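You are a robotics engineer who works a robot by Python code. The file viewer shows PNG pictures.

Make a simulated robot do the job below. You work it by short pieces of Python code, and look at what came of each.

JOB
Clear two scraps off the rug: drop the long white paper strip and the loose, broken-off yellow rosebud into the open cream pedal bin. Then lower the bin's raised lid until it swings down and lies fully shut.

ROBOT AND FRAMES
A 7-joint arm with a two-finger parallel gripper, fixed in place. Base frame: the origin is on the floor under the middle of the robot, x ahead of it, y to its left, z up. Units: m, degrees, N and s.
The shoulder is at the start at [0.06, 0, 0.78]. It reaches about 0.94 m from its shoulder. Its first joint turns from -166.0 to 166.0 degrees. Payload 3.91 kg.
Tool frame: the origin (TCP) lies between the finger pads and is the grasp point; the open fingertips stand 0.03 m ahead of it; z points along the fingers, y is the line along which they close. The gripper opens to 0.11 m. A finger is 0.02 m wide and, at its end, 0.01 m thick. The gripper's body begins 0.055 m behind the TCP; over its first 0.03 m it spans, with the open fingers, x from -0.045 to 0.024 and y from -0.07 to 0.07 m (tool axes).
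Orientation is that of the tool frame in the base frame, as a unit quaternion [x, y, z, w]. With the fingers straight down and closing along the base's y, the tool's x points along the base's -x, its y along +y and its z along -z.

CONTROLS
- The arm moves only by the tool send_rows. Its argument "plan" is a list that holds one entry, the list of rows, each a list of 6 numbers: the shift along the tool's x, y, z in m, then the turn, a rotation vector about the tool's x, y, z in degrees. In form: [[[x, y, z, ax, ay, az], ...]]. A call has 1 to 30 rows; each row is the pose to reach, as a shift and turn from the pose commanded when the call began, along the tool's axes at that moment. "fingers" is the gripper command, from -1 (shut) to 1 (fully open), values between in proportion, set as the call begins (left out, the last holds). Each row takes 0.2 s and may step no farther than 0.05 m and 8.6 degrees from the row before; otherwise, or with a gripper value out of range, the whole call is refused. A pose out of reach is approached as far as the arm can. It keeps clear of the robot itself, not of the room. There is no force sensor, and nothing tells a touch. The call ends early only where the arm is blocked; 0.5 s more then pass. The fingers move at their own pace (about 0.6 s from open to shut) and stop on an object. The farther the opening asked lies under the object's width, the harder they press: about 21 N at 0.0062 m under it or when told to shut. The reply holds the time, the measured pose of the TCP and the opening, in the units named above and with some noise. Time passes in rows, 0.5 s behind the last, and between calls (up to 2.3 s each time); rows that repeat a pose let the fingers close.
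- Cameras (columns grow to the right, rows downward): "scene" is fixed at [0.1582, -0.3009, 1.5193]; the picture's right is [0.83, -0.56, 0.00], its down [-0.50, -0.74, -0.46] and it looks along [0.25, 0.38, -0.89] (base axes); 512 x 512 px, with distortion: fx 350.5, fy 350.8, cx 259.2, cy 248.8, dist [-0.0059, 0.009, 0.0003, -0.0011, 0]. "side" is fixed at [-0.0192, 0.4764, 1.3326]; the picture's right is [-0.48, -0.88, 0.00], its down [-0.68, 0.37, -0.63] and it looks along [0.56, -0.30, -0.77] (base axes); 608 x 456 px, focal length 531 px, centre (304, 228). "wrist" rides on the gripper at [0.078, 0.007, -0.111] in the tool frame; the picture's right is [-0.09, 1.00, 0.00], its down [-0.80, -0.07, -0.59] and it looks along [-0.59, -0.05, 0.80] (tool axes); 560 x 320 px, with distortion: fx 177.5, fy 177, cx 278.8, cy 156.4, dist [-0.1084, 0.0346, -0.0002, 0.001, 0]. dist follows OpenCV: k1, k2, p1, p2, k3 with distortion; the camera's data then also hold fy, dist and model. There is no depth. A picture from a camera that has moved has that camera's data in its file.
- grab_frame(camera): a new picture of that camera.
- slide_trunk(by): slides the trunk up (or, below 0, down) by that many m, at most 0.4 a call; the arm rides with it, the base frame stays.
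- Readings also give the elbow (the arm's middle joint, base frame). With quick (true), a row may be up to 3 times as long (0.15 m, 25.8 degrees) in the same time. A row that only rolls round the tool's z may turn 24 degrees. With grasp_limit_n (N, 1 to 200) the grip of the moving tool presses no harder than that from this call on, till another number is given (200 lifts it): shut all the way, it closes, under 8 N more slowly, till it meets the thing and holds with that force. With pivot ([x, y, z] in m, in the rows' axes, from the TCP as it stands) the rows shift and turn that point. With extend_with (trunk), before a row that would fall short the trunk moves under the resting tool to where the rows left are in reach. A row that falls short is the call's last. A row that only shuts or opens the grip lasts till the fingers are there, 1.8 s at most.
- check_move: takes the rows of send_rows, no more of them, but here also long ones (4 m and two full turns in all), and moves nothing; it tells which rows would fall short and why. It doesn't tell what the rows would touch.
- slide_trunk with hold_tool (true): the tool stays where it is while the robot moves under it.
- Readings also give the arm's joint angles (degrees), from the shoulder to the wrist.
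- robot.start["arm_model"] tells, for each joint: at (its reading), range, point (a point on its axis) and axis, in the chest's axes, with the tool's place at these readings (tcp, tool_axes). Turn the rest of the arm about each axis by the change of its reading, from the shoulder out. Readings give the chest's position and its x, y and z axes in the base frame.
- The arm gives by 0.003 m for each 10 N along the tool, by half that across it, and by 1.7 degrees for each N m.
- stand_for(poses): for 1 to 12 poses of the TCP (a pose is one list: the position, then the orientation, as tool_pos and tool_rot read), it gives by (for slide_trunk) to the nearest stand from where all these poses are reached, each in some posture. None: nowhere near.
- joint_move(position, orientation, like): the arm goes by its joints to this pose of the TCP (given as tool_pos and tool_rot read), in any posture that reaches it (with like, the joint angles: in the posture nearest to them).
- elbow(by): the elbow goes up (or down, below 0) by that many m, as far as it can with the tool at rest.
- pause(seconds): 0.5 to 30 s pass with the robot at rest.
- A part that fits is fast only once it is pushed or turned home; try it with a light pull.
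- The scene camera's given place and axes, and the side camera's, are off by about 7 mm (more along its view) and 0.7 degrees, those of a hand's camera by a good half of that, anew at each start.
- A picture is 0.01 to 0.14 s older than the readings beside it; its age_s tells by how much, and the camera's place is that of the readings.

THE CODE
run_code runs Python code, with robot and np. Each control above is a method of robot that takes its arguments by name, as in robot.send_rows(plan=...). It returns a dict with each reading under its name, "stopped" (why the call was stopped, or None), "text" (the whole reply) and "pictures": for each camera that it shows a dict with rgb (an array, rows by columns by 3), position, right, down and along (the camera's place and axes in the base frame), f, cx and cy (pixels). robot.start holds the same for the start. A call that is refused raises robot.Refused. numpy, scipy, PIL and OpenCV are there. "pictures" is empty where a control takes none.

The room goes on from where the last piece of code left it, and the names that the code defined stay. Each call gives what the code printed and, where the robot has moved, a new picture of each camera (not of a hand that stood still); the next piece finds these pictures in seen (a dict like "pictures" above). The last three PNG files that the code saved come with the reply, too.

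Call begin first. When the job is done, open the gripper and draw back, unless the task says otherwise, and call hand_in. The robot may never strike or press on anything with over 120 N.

Request:
begin()

```text
The code runs in /workdir/runs/start0.
t: 0.0
tool_pos: [0.1321, 0.1785, 0.9555]
tool_rot: [-0.188, 0.973, -0.078, -0.112]
gripper_width: 0.1098
joint angles: [-41.5, -20.9, 11.6, 117.2, 6.7, 99.6, 30.0]
elbow: [-0.0214, -0.06, 1.1465]
trunk travel left (down, up): [-0.225, 0.385]
chest position: [-0.0169, -0.0, 0.7828]
chest axes: [[0.9998, 0.0002, 0.0211], [-0.0002, 1.0, 0.0], [-0.0211, 0.0, 0.9998]]
at 0 s; pictures: scene, wrist, side
```

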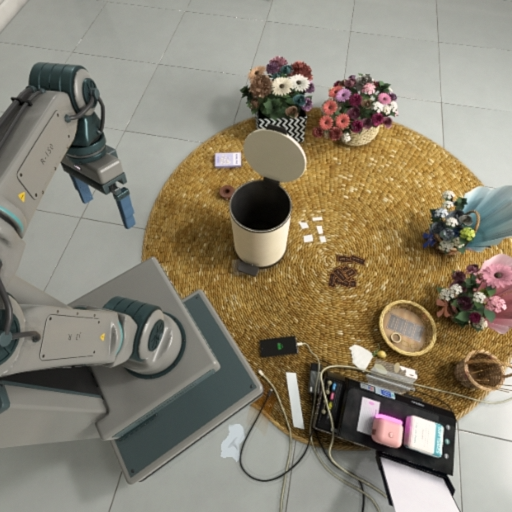

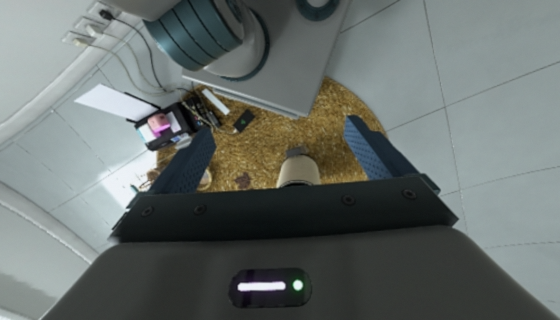

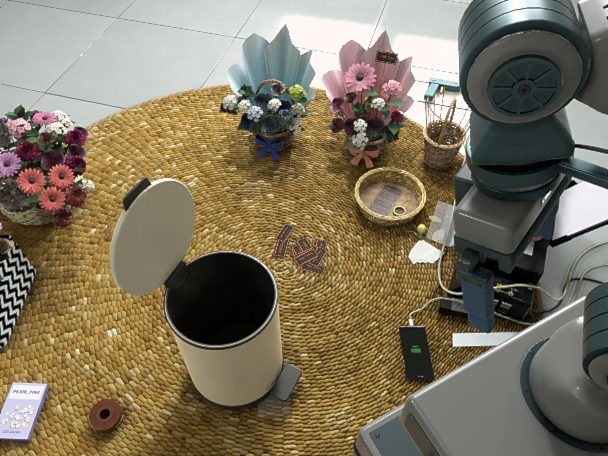

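```python
from PIL import Image
import cv2, json
print(robot.start.keys())
for k,v in robot.start.items():
    if k not in ('pictures','text'): print(k, v)
for k,p in robot.start['pictures'].items():
    print(k, {a:b for a,b in p.items() if a!='rgb'})
def save(rgb,name,box=None,s=2):
    im=Image.fromarray(np.asarray(rgb).astype(np.uint8))
    if box: im=im.crop(box)
    im=im.resize((int(im.width*s),int(im.height*s)),Image.LANCZOS)
    im.save(name)
P=robot.start['pictures']
save(P['scene']['rgb'],'a.png',(220,300,460,480),4)
save(P['side']['rgb'],'b.png',(340,150,560,400),4)
save(P['scene']['rgb'],'c.png',None,2)
```

```text
dict_keys(['stopped', 'text', 't', 'tool_pos', 'tool_rot', 'gripper_width', 'joint angles', 'elbow', 'trunk travel left (down, up)', 'chest position', 'chest axes', 'pictures', 'arm_model'])
stopped None
t 0.0
tool_pos [0.1321, 0.1785, 0.9555]
tool_rot [-0.188, 0.973, -0.078, -0.112]
gripper_width 0.1098
joint angles [-41.5, -20.9, 11.6, 117.2, 6.7, 99.6, 30.0]
elbow [-0.0214, -0.06, 1.1465]
trunk travel left (down, up) [-0.225, 0.385]
chest position [-0.0169, -0.0, 0.7828]
chest axes [[0.9998, 0.0002, 0.0211], [-0.0002, 1.0, 0.0], [-0.0211, 0.0, 0.9998]]
arm_model {'at': [-41.55, -20.85, 11.57, 117.18, 6.67, 99.65, 29.97], 'range': [[-164.0, 164.0], [-84.0, 118.0], [-147.0, 147.0], [2.0, 147.0], [-164.0, 164.0], [-115.0, 115.0], [-172.0, 172.0]], 'point': [[0.073, 0.0, -0.1654], [0.0764, 0.0, -0.0054], [0.0483, -0.0269, 0.1018], [0.0038, -0.0611, 0.3645], [0.0735, 0.0316, 0.3874], [0.2188, 0.2176, 0.3566], [0.2028, 0.204, 0.2898]], 'axis': [[-0.0211, 0.0, -0.9998], [-0.6631, 0.7484, 0.014], [-0.2466, -0.2361, 0.9399], [-0.7914, 0.6089, -0.0547], [0.6103, 0.7815, -0.1296], [-0.7818, 0.6205, 0.0607], [-0.2283, -0.1943, -0.954]], 'slides': [False,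 False, False, False, False, False, False], 'tcp': [0.172, 0.1777, 0.161], 'tool_axes': [[-0.8931, -0.3482, 0.2847], [-0.3875, 0.9171, -0.094], [-0.2283, -0.1943, -0.954]]}
scene {'position': array([ 0.1582, -0.3009,  1.5193]), 'right': array([ 0.8304, -0.5572,  0.    ]), 'down': array([-0.4961, -0.7393, -0.4553]), 'along': array([ 0.2537,  0.3781, -0.8903]), 'f': 350.5, 'cx': 259.2, 'cy': 248.8, 'fy': 350.8, 'dist': array([-0.0059,  0.009 ,  0.0003, -0.0011,  0.    ]), 'model': 'radial', 'age_s': 0.104}
wrist {'position': array([0.0815, 0.1793, 1.0806]), 'right': array([-0.3015,  0.9445, -0.1308]), 'down': array([0.8633, 0.3286, 0.383 ]), 'along': array([ 0.4047,  0.0025, -0.9144]), 'f': 177.5, 'cx': 278.8, 'cy': 156.4, 'fy': 177.0, 'dist': array([-0.1084,  0.0346, -0.0002,  0.001 ,  0.    ]), 'model': 'radial', 'age_s': 0.112}
side {'position': array([-0.0192,  0.4764,  1.3326]), 'right': array([-0.4765, -0.8792,  0.    ]), 'down': array([-0.6807,  0.3689, -0.6329]), 'along': array([ 0.5564, -0.3016, -0.7742]), 'f': 530.6, 'cx': 304.0, 'cy': 228.0, 'age_s': 0.123}
at 0 s; pictures: a.png, b.png, c.png
```

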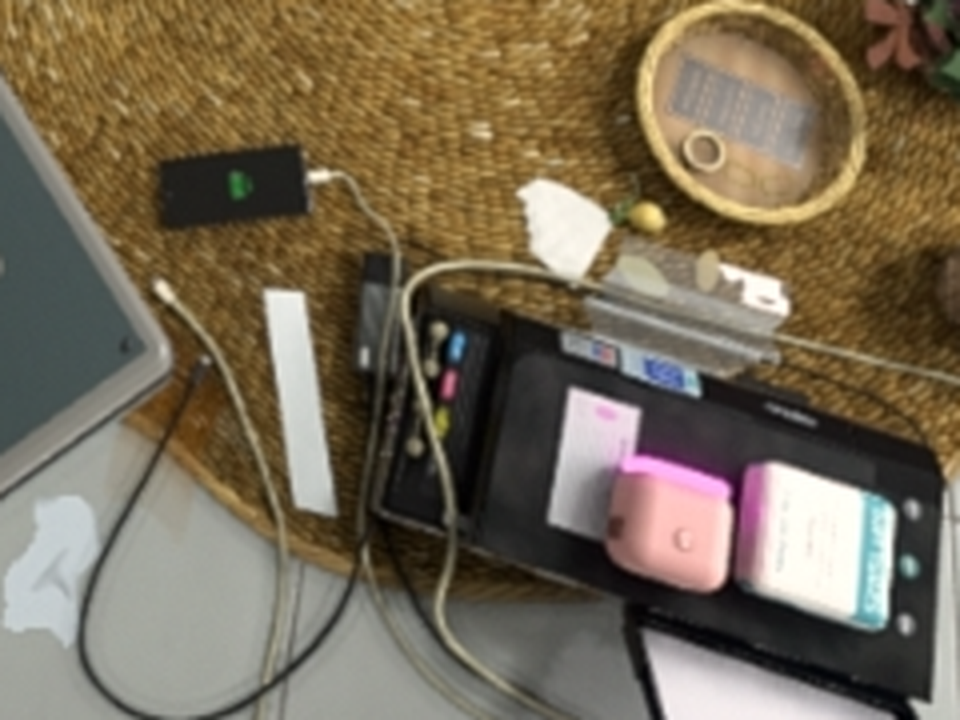

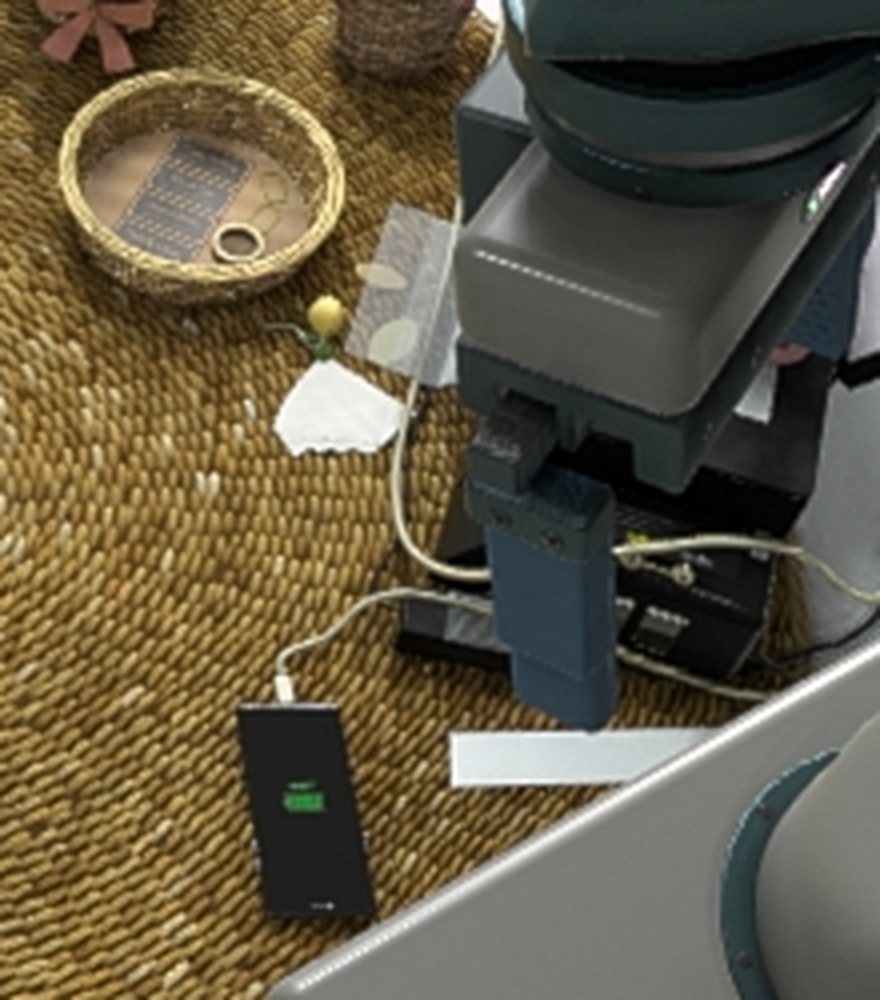

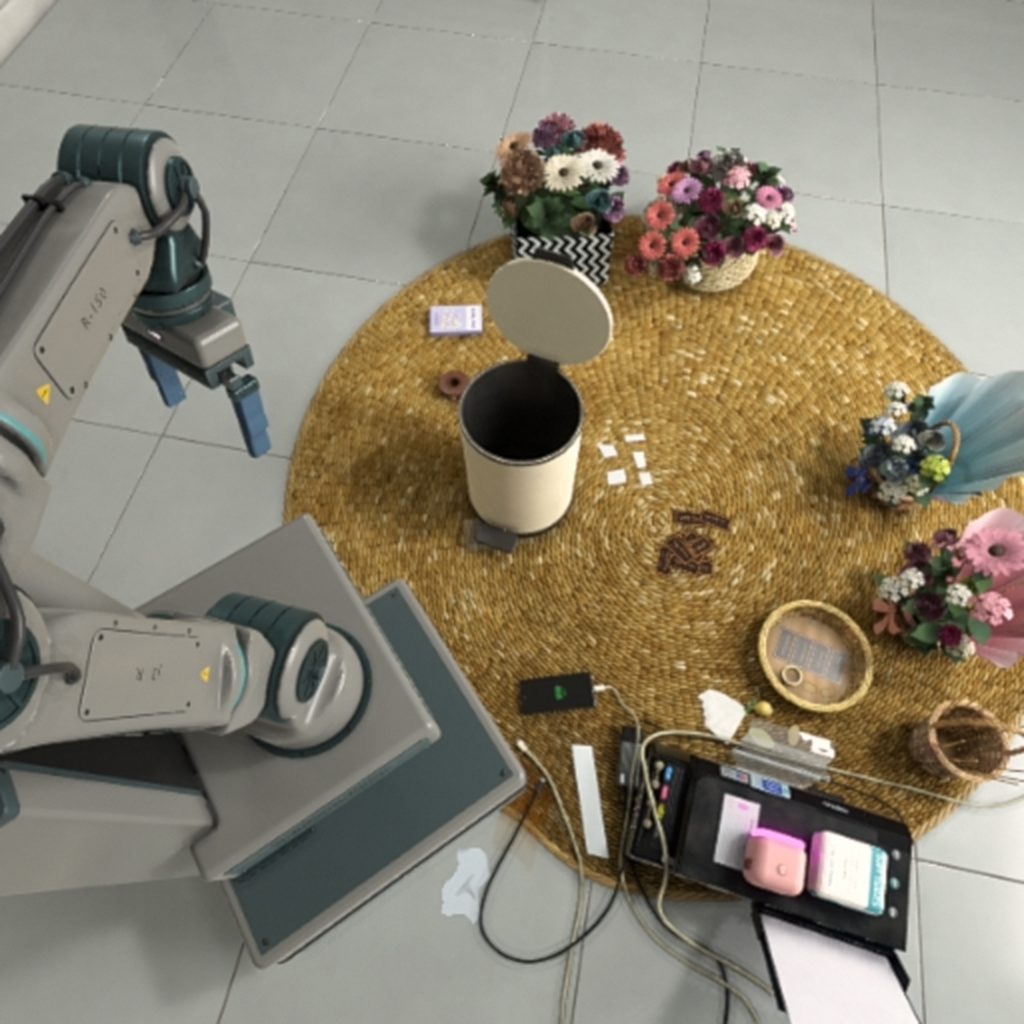

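```python
from scipy.spatial.transform import Rotation as R
np.set_printoptions(precision=4,suppress=True)
def K_(p):
    return np.array([[p['f'],0,p['cx']],[0,p.get('fy',p['f']),p['cy']],[0,0,1.]]), np.array(p.get('dist',np.zeros(5)),float)
def Rc(p): return np.array([p['right'],p['down'],p['along']],float).T
def ray(p,u,v):
    K,D=K_(p)
    n=cv2.undistortPointsIter(np.array([[[u,v]]],float),K,D,None,None,(cv2.TERM_CRITERIA_COUNT|cv2.TERM_CRITERIA_EPS,100,1e-9))[0,0]
    d=Rc(p)@np.array([n[0],n[1],1.]); return np.array(p['position'],float), d/np.linalg.norm(d)
def onz(p,u,v,z=0.):
    o,d=ray(p,u,v); return o+d*(z-o[2])/d[2]
def proj(p,X):
    X=np.atleast_2d(np.array(X,float)); K,D=K_(p)
    c=(X-np.array(p['position']))@Rc(p)
    return cv2.projectPoints(c,np.zeros(3),np.zeros(3),K,D)[0][:,0]
def tri(*obs):
    A=np.zeros((3,3));b=np.zeros(3);rs=[]
    for p,u,v in obs:
        o,d=ray(p,u,v);M=np.eye(3)-np.outer(d,d);A+=M;b+=M@o;rs.append((o,M))
    X=np.linalg.solve(A,b)
    return X,[round(float(np.linalg.norm(M@(X-o))),4) for o,M in rs]
S=P['scene'];D=P['side']
sc=lambda x,y:(S,220+x/4-.5,300+y/4-.5)
sd=lambda x,y:(D,340+x/4-.5,150+y/4-.5)
print('bud',tri(sc(648,216),sd(326,314)))
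print('strip c1',tri(sc(264,291),sd(452,786)))
print('strip c2',tri(sc(304,291),sd(450,733)))
print('phone',tri(sc(300,146),sd(239,705)),tri(sc(311,212),sd(340,705)),tri(sc(160,162),sd(266,915)))
for q in [(264,291),(304,291),(296,510),(336,515)]: print(onz(*sc(*q),0.01))
print('base corner', onz(S,262,388,0.1))
print('bin rim scene',[onz(S,u,v,0.28) for u,v in [(230,207),(291,207),(260,181),(260,232)]])
print('bin rim side',[onz(D,u,v,0.28) for u,v in [(165,300),(278,297),(222,251),(222,348)]])
print('hinge',tri((S,271,181),(D,177,276)))
print('lid tab',tri((S,277,128),(D,136,192)))
print('pedal',tri((S,247,268),(D,287,382)))
save(S['rgb'],'a.png',(210,110,340,290),6)
save(D['rgb'],'b.png',(90,160,320,430),4)
```

```text
bud (array([ 0.734 , -0.3545,  0.0347]), [0.0032, 0.0032])
strip c1 (array([ 0.3648, -0.1913,  0.0224]), [0.0051, 0.0051])
strip c2 (array([ 0.3975, -0.2144,  0.0237]), [0.0042, 0.0042])
phone (array([ 0.4796, -0.0951,  0.0341]), [0.0047, 0.0047]) (array([ 0.4479, -0.1564,  0.033 ]), [0.0037, 0.0037]) (array([ 0.3483, -0.0255,  0.0283]), [0.0047, 0.0047])
[ 0.3615 -0.1919  0.01  ]
[ 0.3955 -0.2148  0.01  ]
[ 0.27   -0.3715  0.01  ]
[ 0.2993 -0.3963  0.01  ]
base corner [ 0.2424 -0.1948  0.1   ]
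bin rim scene [array([0.5194, 0.459 , 0.28  ]), array([0.7337, 0.3152, 0.28  ]), array([0.7013, 0.502 , 0.28  ]), array([0.5568, 0.2873, 0.28  ])]
bin rim side [array([0.7015, 0.4504, 0.28  ]), array([0.5845, 0.2176, 0.28  ]), array([0.7693, 0.2798, 0.28  ]), array([0.5271, 0.382 , 0.28  ])]
hinge (array([0.6901, 0.4115, 0.3746]), [0.0066, 0.0066])
lid tab (array([0.7208, 0.4314, 0.6237]), [0.007, 0.007])
pedal (array([0.4685, 0.2594, 0.0833]), [0.0002, 0.0002])
at 0 s; pictures: a.png, b.png
```

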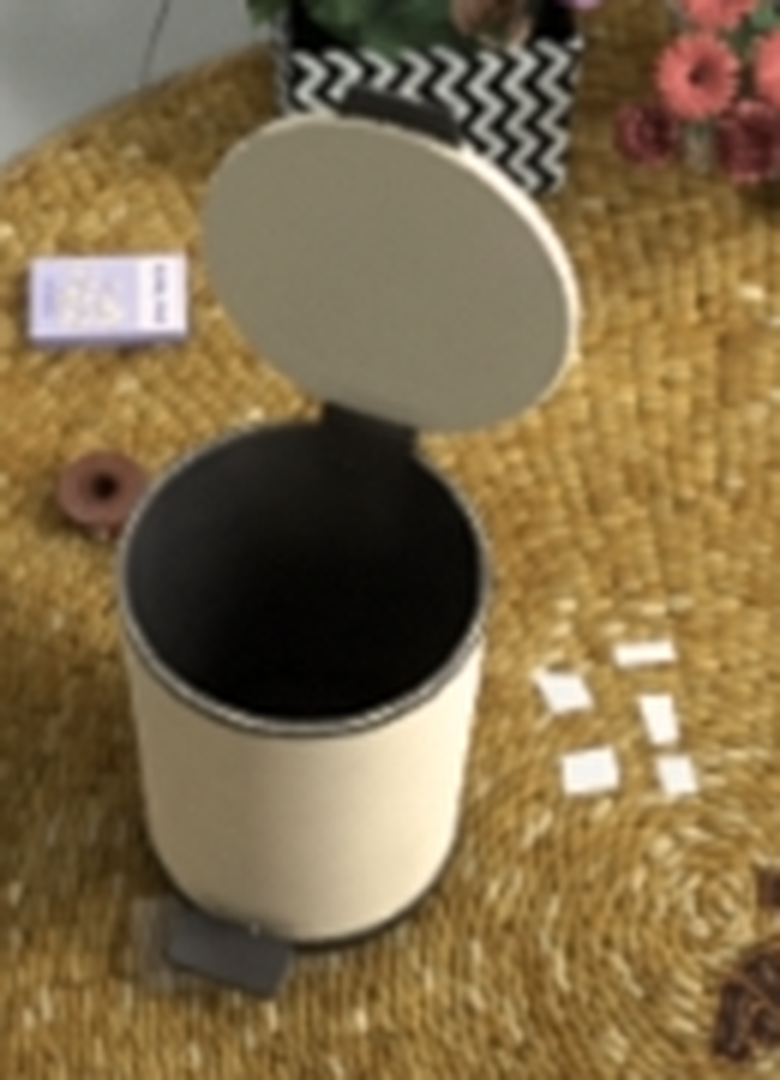

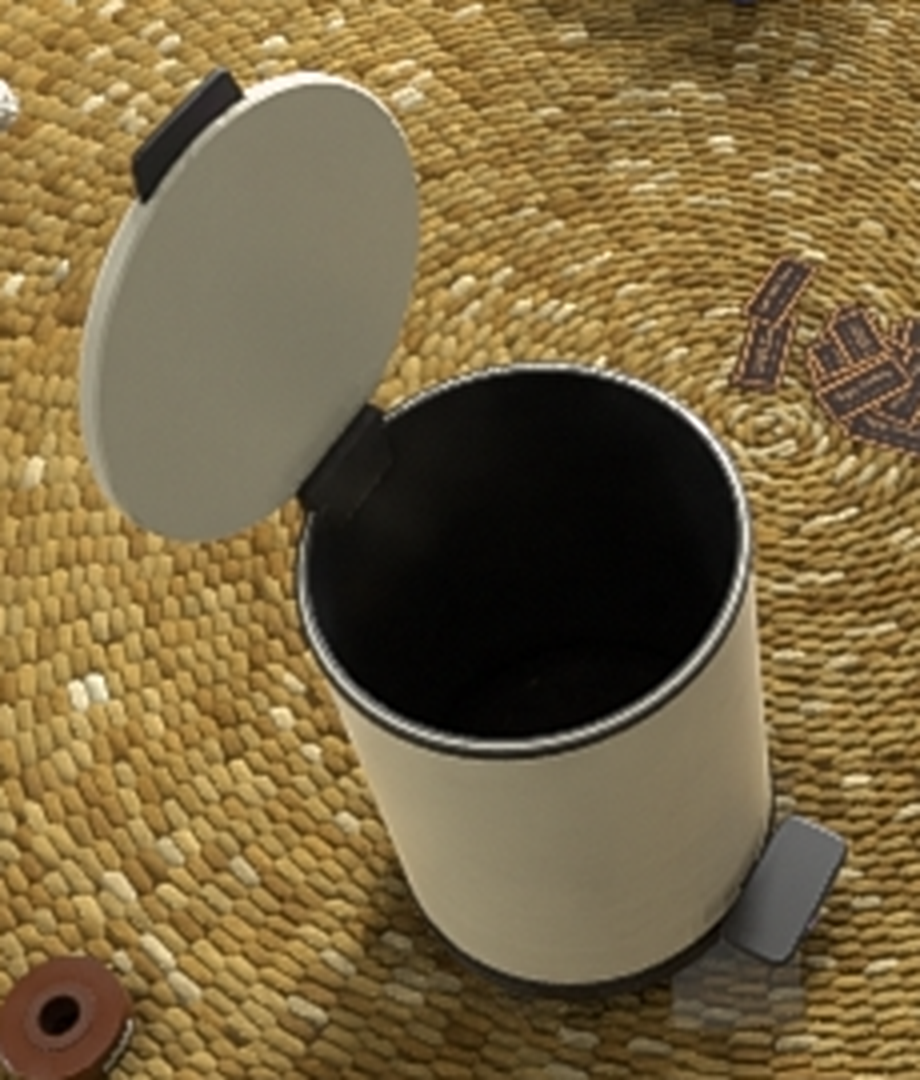

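```python
from scipy.optimize import least_squares
AM=robot.start['arm_model']
def fk(q,chest_p=None,chest_ax=None,all=False):
    Rm=np.eye(3);t=np.zeros(3);pts=[]
    for i in range(7):
        a=np.array(AM['axis'][i]);a/=np.linalg.norm(a);p=np.array(AM['point'][i])
        pts.append(Rm@p+t)
        Ri=R.from_rotvec(a*np.radians(q[i]-AM['at'][i])).as_matrix()
        t=Rm@(p-Ri@p)+t;Rm=Rm@Ri
    pos=Rm@np.array(AM['tcp'])+t;Rt=Rm@np.array(AM['tool_axes']).T
    C=np.array(chest_ax).T;cp=np.array(chest_p)
    if all: return C@pos+cp,C@Rt,np.array(pts)@C.T+cp
    return C@pos+cp,C@Rt
st=robot.start
print(fk(st['joint angles'],st['chest position'],st['chest axes'],True)); print(R.from_quat(st['tool_rot']).as_matrix())
def ori(yaw,tilt=0,roll=0):
    # fingers down, leaned by tilt toward azimuth yaw, then rolled about tool z
    return R.from_euler('z',yaw,degrees=True)*R.from_euler('y',-tilt,degrees=True)*R.from_quat([0,1,0,0])*R.from_euler('z',roll,degrees=True)
print(ori(0,30).as_matrix())
def sf(p,r):
    try:
        o=robot.stand_for(poses=[list(map(float,p))+list(map(float,r.as_quat()))]); return o['text']
    except robot.Refused as e: return 'REF '+str(e)
print(sf([0.33,-0.29,0.04],ori(-117.7)))
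for t in (0,20,30,40,50):
    for roll in (0,90,180):
        print(t,roll,sf(np.array([0.73,-0.354,0.035])-0.015*ori(-27.7,t).as_matrix()[:,2],ori(-27.7,t,roll)))
# rim fit
rs=[(121,565),(170,470),(250,425),(440,470),(488,575),(440,678),(300,728),(170,668)]
rd=[(301,580),(345,688),(490,748),(660,695),(746,535),(680,412),(540,369),(420,398)]
def res(x):
    r=[]
    for u,v in rs: r.append(np.linalg.norm(onz(S,210+u/6-.5,110+v/6-.5,x[2])[:2]-x[:2])-x[3])
    for u,v in rd: r.append(np.linalg.norm(onz(D,90+u/4-.5,160+v/4-.5,x[2])[:2]-x[:2])-x[3])
    return r
f=least_squares(res,[.6,.34,.33,.11]);print(f.x,np.round(f.fun,3))
```

```text
(array([0.1516, 0.1778, 0.9474]), array([[-0.8994, -0.3846, -0.2075],
       [-0.3478,  0.9175, -0.1931],
       [ 0.2647, -0.1015, -0.959 ]]), array([[ 0.0596,  0.    ,  0.619 ],
       [ 0.0596,  0.    ,  0.779 ],
       [ 0.0292, -0.0269,  0.8856],
       [-0.0211, -0.0612,  1.1472],
       [ 0.0481,  0.0315,  1.1716],
       [ 0.1941,  0.2174,  1.144 ],
       [ 0.1795,  0.2039,  1.0769]]))
[[-0.9043 -0.3831 -0.1885]
 [-0.3481  0.9172 -0.1938]
 [ 0.2471 -0.1096 -0.9628]]
[[-0.866  0.     0.5  ]
 [ 0.     1.     0.   ]
 [-0.5    0.    -0.866]]
by: -0.1
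0 0 by: None
0 90 by: None
0 180 by: None
20 0 by: None
20 90 by: None
20 180 by: None
30 0 by: None
30 90 by: None
30 180 by: None
40 0 by: None
40 90 by: None
40 180 by: None
50 0 by: None
50 90 by: None
50 180 by: None
[0.5967 0.3476 0.3706 0.1187] [ 0.001  0.002  0.006  0.005  0.003  0.002  0.    -0.006 -0.005 -0.002
  0.001  0.002  0.002 -0.001 -0.004 -0.005]
at 0 s; pictures: scene, wrist, side
```

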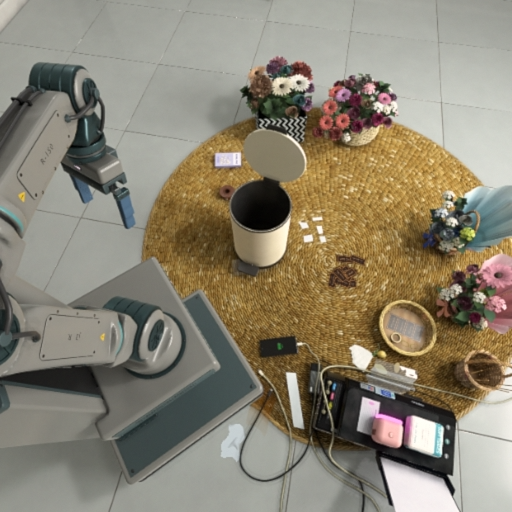

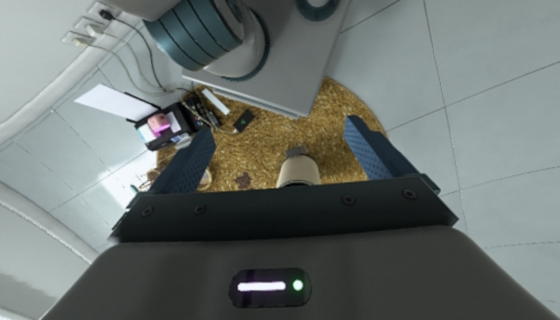

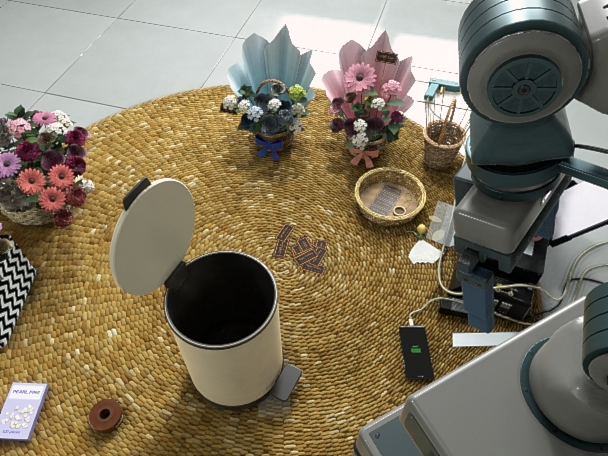

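```python
log=[]
class ST: pass
G=ST(); G.p=np.array(st['tool_pos']); G.r=R.from_quat(st['tool_rot']); G.o=st
def upd(o,verbose=True):
    G.o=o; G.mp=np.array(o['tool_pos']); G.mr=R.from_quat(o['tool_rot']); log.append({k:v for k,v in o.items() if k!='pictures'})
    if verbose: print('t',o['t'],'pos',G.mp,'z',G.mr.as_matrix()[:,2],'y',G.mr.as_matrix()[:,1],'w',o['gripper_width'],'q',o['joint angles'],'elb',o['elbow'],'stop',o['stopped'])
def sync(): G.p=G.mp.copy(); G.r=G.mr
def rows_to(wps,step=0.03,astep=6,p0=None,r0=None):
    p=G.p if p0 is None else p0; r=G.r if r0 is None else r0; out=[]
    for P1,R1 in wps:
        P1=np.array(P1,float); dv=(r.inv()*R1).as_rotvec()
        n=max(1,int(np.ceil(max(np.linalg.norm(P1-p)/step,np.degrees(np.linalg.norm(dv))/astep))))
        for i in range(1,n+1): out.append((p+(P1-p)*i/n, r*R.from_rotvec(dv*i/n)))
        p,r=P1,R1
    return out
def rel(poses):
    return [[float(x) for x in list(G.r.inv().apply(p-G.p))+list(np.degrees((G.r.inv()*r).as_rotvec()))] for p,r in poses]
def send(poses,verbose=True,**kw):
    i=0
    while i<len(poses):
        ch=[]
        for pr in poses[i:i+30]:
            if ch and (G.r.inv()*pr[1]).magnitude()>np.radians(170): break
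            ch.append(pr)
        o=robot.send_rows(plan=[rel(ch)],**kw); i+=len(ch)
        upd(o,verbose and i>=len(poses)); G.p,G.r=ch[-1][0].copy(),ch[-1][1]
        e=np.linalg.norm(G.mp-G.p); ea=np.degrees((G.r.inv()*G.mr).magnitude())
        if o['stopped'] or e>0.012:
            print('!! stop/short',e,ea,o['text']); sync(); return o
    if verbose: print('   err',G.mp-G.p,round(ea,2))
    return o
def go(p=None,r=None,step=0.03,astep=6,hold=0,**kw):
    p=G.p if p is None else p; r=G.r if r is None else r
    ps=rows_to([(p,r)],step,astep); return send(ps+[ps[-1]]*hold,**kw)
def chk(wps,step=0.1,astep=20):
    try: return robot.check_move(plan=[rel(rows_to(wps,step,astep))])['text']
    except robot.Refused as e: return 'REF '+str(e)
def grab(c='wrist'):
    return robot.grab_frame(camera=c)['pictures'][c]
upd(st)
o=robot.slide_trunk(by=-0.225); upd(o); sync(); print(o['text'])
print(fk(o['joint angles'],o['chest position'],o['chest axes']))
print(chk([([0.42,0.0,0.62],ori(0)),([0.45,-0.25,0.45],ori(-30))]))
```

```text
t 0.0 pos [0.1321 0.1785 0.9555] z [-0.1885 -0.1938 -0.9628] y [-0.3831  0.9172 -0.1096] w 0.1098 q [-41.5, -20.9, 11.6, 117.2, 6.7, 99.6, 30.0] elb [-0.0214, -0.06, 1.1465] stop None
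t 3.2 pos [0.132  0.1771 0.7287] z [-0.1843 -0.195  -0.9633] y [-0.3831  0.9169 -0.1123] w 0.1098 q [-41.9, -21.3, 11.7, 117.6, 6.9, 99.7, 30.5] elb [-0.0208, -0.0634, 0.9225] stop None
t: 3.2
tool_pos: [0.132, 0.1771, 0.7287]
tool_rot: [-0.188, 0.973, -0.079, -0.11]
gripper_width: 0.1098
joint angles: [-41.9, -21.3, 11.7, 117.6, 6.9, 99.7, 30.5]
elbow: [-0.0208, -0.0634, 0.9225]
trunk travel left (down, up): [0.0, 0.61]
chest position: [-0.0124, 0.0005, 0.5601]
chest axes: [[0.9998, 0.0003, 0.0211], [-0.0003, 1.0, 0.0], [-0.0211, 0.0, 0.9998]]
(array([0.1521, 0.1773, 0.724 ]), array([[-0.8994, -0.3842, -0.2083],
       [-0.3467,  0.9175, -0.1953],
       [ 0.2662, -0.1034, -0.9584]]))
every row is in reach
at 3 s; pictures: scene, wrist, side
```

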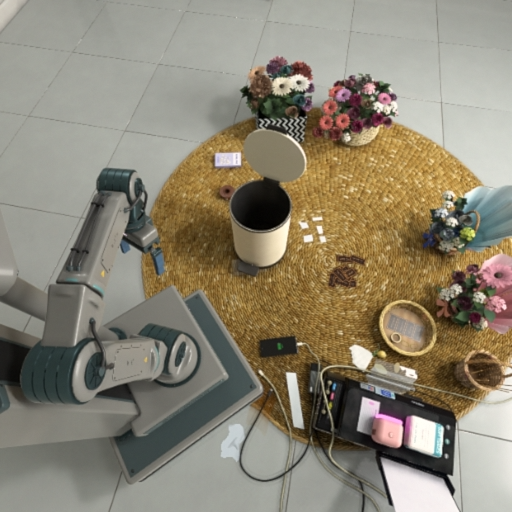

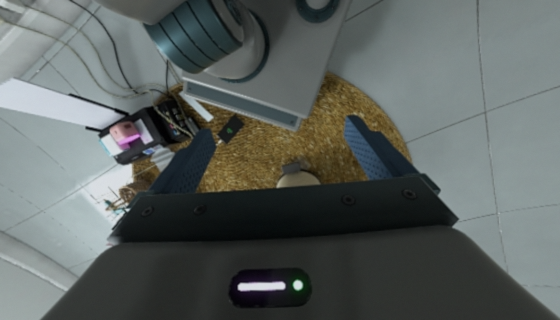

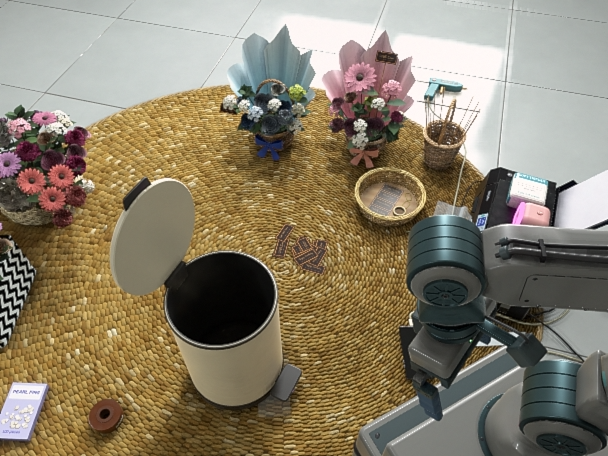

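```python
o=send(rows_to([([0.38,0.05,0.68],ori(0)),([0.42,-0.22,0.45],ori(-30))],0.04))
V={}
V['w1']=grab(); save(V['w1']['rgb'],'a.png',None,2.5)
```

```text
t 7.8 pos [ 0.4217 -0.2196  0.4495] z [-0.0014  0.0024 -1.    ] y [0.4986 0.8668 0.0014] w 0.1098 q [2.2, 27.0, -34.1, 117.6, 21.0, 42.6, -19.5] elb [0.2605, -0.0311, 0.8789] stop None
   err [ 0.0017  0.0004 -0.0005] 0.19
at 8 s; pictures: scene, wrist, side, a.png
```

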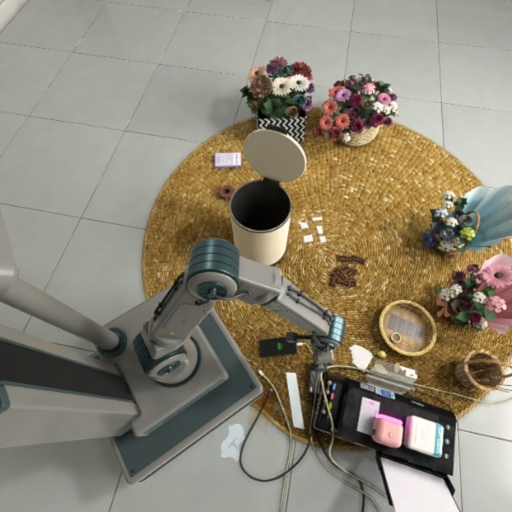

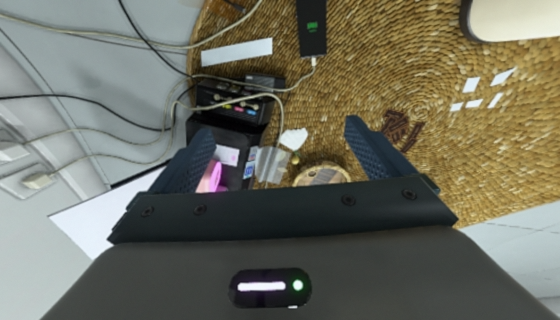

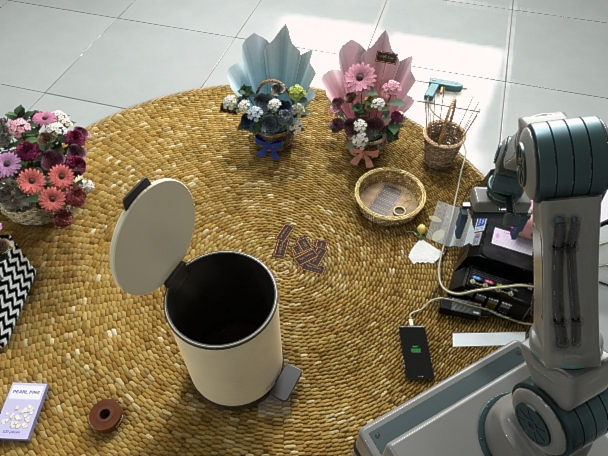

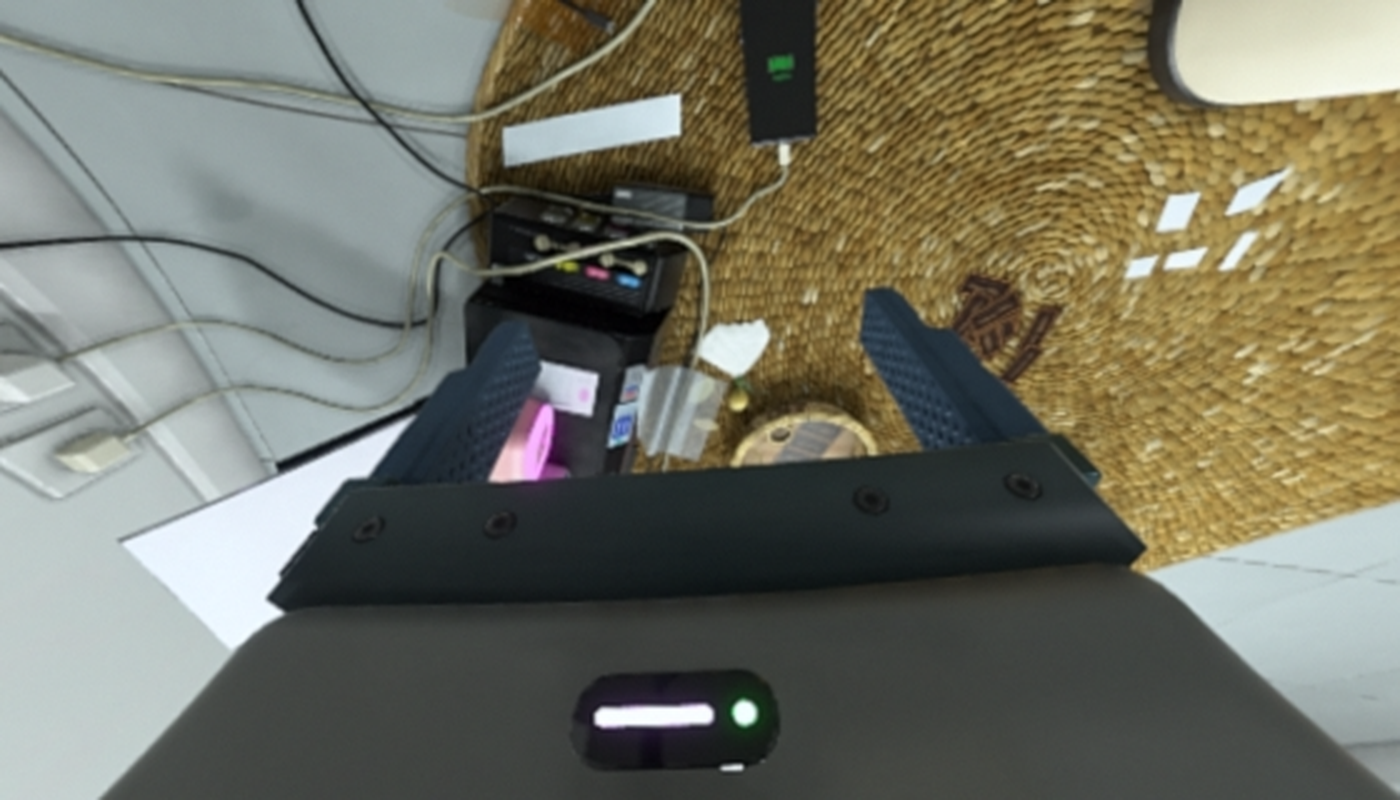

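```python
w=lambda k,x,y,s=2.5:(V[k],x/s-.5,y/s-.5)
print('bud',tri(sc(648,216),sd(326,314),w('w1',738,401)))
print('c1',tri(sc(264,291),sd(452,786),w('w1',681,95)))
print('c2',tri(sc(304,291),sd(450,733),w('w1',681,135)))
print('c3',tri(sc(296,510),w('w1',503,128)))
print('c4',tri(sc(336,515),w('w1',505,166)))
print('printer cyan',tri(sc(457,347),w('w1',628,281)))
print('printer card',tri(sc(570,387),w('w1',598,374)))
print('brick',tri(sc(363,255),w('w1',712,196)))
go([0.56,-0.16,0.30],ori(-45,10),hold=2)
V['w2']=grab(); save(V['w2']['rgb'],'a.png',None,2.5)
```

```text
bud (array([ 0.7342, -0.3581,  0.028 ]), [0.0026, 0.0064, 0.0067])
c1 (array([ 0.3623, -0.1934,  0.0239]), [0.0027, 0.008, 0.0062])
c2 (array([ 0.3941, -0.2159,  0.0263]), [0.0012, 0.0076, 0.0068])
c3 (array([ 0.269 , -0.3709,  0.0258]), [0.0002, 0.0002])
c4 (array([ 0.2975, -0.3951,  0.033 ]), [0.0004, 0.0004])
printer cyan (array([ 0.4665, -0.3412,  0.1139]), [0.0021, 0.0021])
printer card (array([ 0.5208, -0.4234,  0.1548]), [0.002, 0.002])
brick (array([ 0.4525, -0.2237,  0.0758]), [0.0014, 0.0014])
t 10.0 pos [ 0.5607 -0.1596  0.3002] z [ 0.12   -0.1165 -0.9859] y [0.7063 0.7079 0.0023] w 0.1098 q [-3.8, 51.7, -25.7, 104.1, 37.2, 24.3, -0.4] elb [0.3796, 0.0038, 0.765] stop None
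   err [0.0007 0.0004 0.0002] 0.4
at 10 s; pictures: scene, wrist, side, a.png
```

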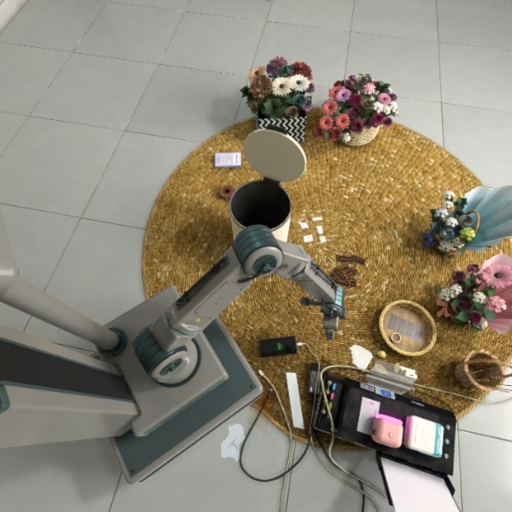

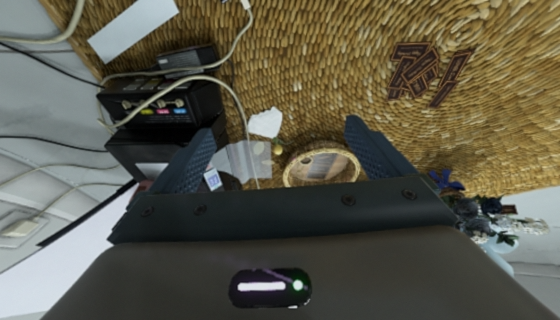

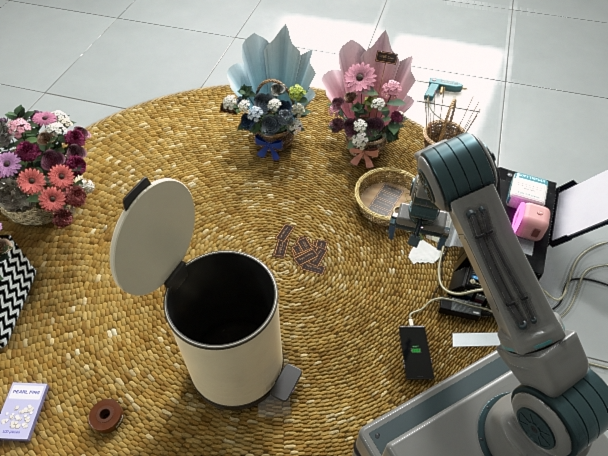

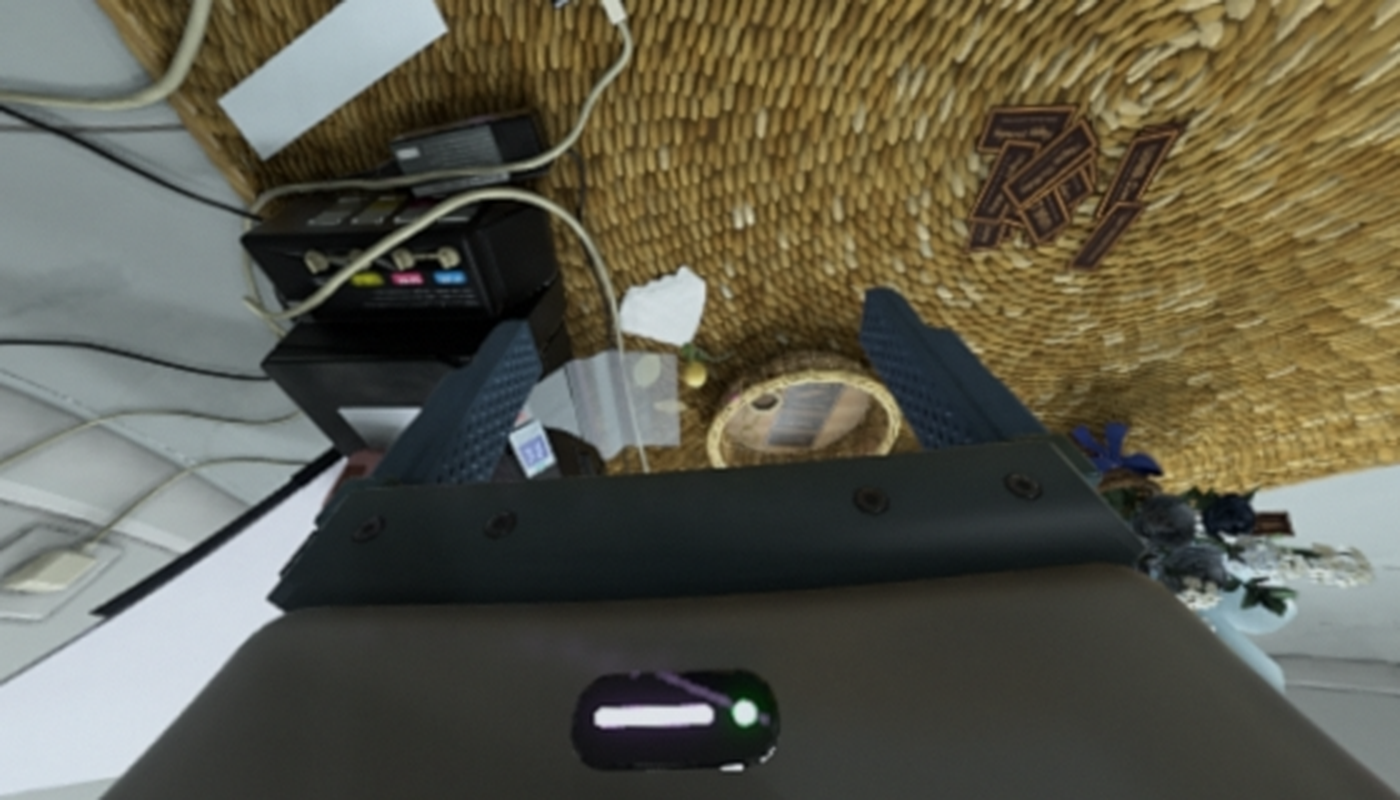

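```python
print('bud',tri(w('w1',738,401),w('w2',694,374),sc(648,216),sd(326,314)))
for l in log:
    p,Rm,pts=fk(l['joint angles'],l['chest position'],l['chest axes'],True)
    print(np.array(l['tool_pos'])-p, np.degrees((R.from_quat(l['tool_rot'])*R.from_matrix(Rm).inv()).as_rotvec()), np.array(l['elbow'])-pts[3], l['chest position'], l['chest axes'][0], l['trunk travel left (down, up)'])
bud=np.array([0.734,-0.358,0.03])
for t in (30,40,50,60):
    for roll in (0,90,-90,170,-170):
        r=ori(-28,t,roll); p=bud-0.02*r.as_matrix()[:,2]
        print(t,roll,sf(p,r),'|',chk([([0.6,-0.25,0.25],r),(p,r)])[:400])
```

```text
bud (array([ 0.7337, -0.3587,  0.0249]), [0.0051, 0.0056, 0.0031, 0.0082])
[-0.0195  0.0007  0.0081] [-0.0325 -1.1296  0.0328] [-0.0003  0.0012 -0.0007] [-0.0169, -0.0, 0.7828] [0.9998, 0.0002, 0.0211] [-0.225, 0.385]
[-0.0201 -0.0002  0.0047] [ 0.0372 -1.415   0.0939] [-0.0027 -0.0004 -0.0013] [-0.0124, 0.0005, 0.5601] [0.9998, 0.0003, 0.0211] [0.0, 0.61]
[-0.0151 -0.0007  0.0139] [ 0.1243 -1.2148 -0.0632] [-0.0048 -0.0028  0.0004] [-0.0107, 0.0005, 0.5579] [0.9998, 0.0002, 0.021] [0.0, 0.61]
[-0.0116 -0.0003  0.0167] [ 0.0852 -1.1478  0.0233] [-0.0059 -0.0016  0.0022] [-0.0107, 0.0005, 0.5579] [0.9998, 0.0002, 0.0209] [0.0, 0.61]
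30 0 by: None | every row is in reach
30 90 by: None | every row is in reach
30 -90 by: None | every row is in reach
30 170 by: None | every row is in reach
30 -170 by: None | every row is in reach
40 0 by: None | every row is in reach
40 90 by: None | every row is in reach
40 -90 by: None | every row is in reach
40 170 by: None | every row is in reach
40 -170 by: None | every row is in reach
50 0 by: None | every row is in reach
50 90 by: None | every row is in reach
50 -90 by: None | every row is in reach
50 170 by: None | every row is in reach
50 -170 by: None | every row is in reach
60 0 by: None | every row is in reach
60 90 by: None | every row is in reach
60 -90 by: None | every row is in reach
60 170 by: None | every row is in reach
60 -170 by: None | every row is in reach
at 10 s; pictures: scene, wrist, side
```

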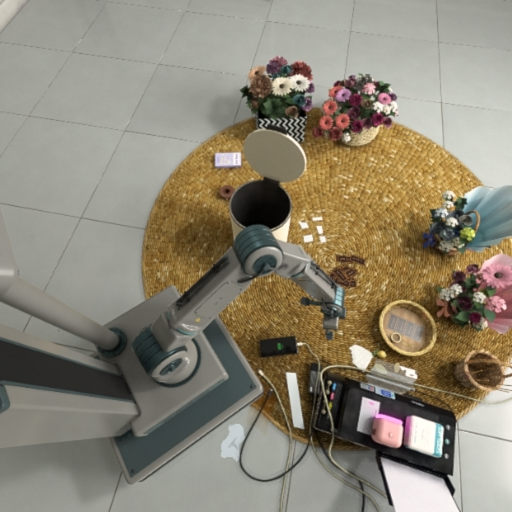

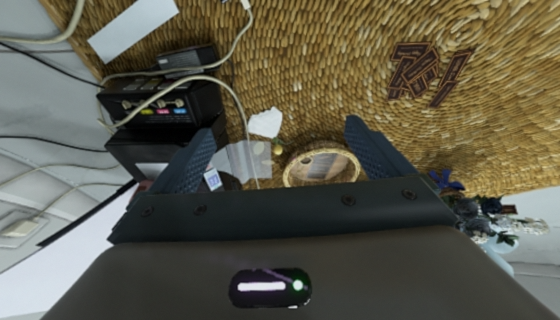

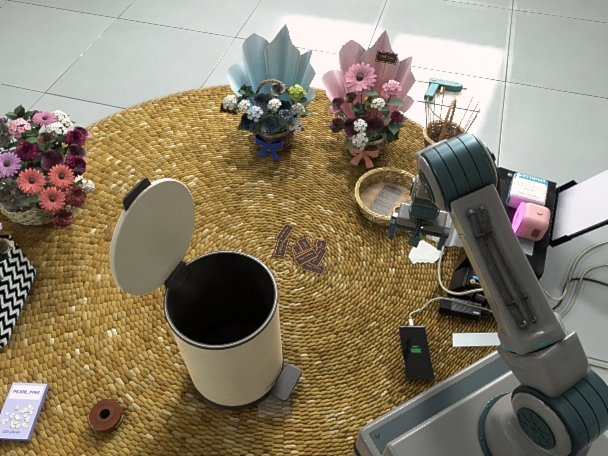

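```python
rS=ori(-117.7)
print(chk([([0.40,-0.22,0.32],ori(-90)),([0.335,-0.285,0.26],rS),([0.335,-0.285,0.04],rS)]))
send(rows_to([([0.40,-0.22,0.32],ori(-90)),([0.335,-0.285,0.28],rS)]))
robot.pause(seconds=0.5)
V['w3']=grab(); save(V['w3']['rgb'],'a.png',None,2.5)
go([0.335,-0.285,0.19],hold=2)
V['w4']=grab(); save(V['w4']['rgb'],'b.png',None,2.5)
```

```text
every row is in reach
t 13.0 pos [ 0.3335 -0.2842  0.2776] z [-0.001   0.0017 -1.    ] y [ 0.8838 -0.4679 -0.0017] w 0.1098 q [17.4, 49.1, -32.3, 123.9, 62.4, 26.2, 17.8] elb [0.3482, -0.1115, 0.7764] stop None
   err [-0.0015  0.0008 -0.0024] 0.23
t 14.8 pos [ 0.3347 -0.2841  0.1899] z [-0.0007 -0.0027 -1.    ] y [ 0.8843 -0.4669  0.0007] w 0.1098 q [27.2, 59.8, -19.9, 119.1, 77.8, 16.6, 2.7] elb [0.3625, -0.1703, 0.7179] stop None
   err [-0.0003  0.0009 -0.0001] 0.21
at 15 s; pictures: scene, wrist, side, a.png, b.png
```

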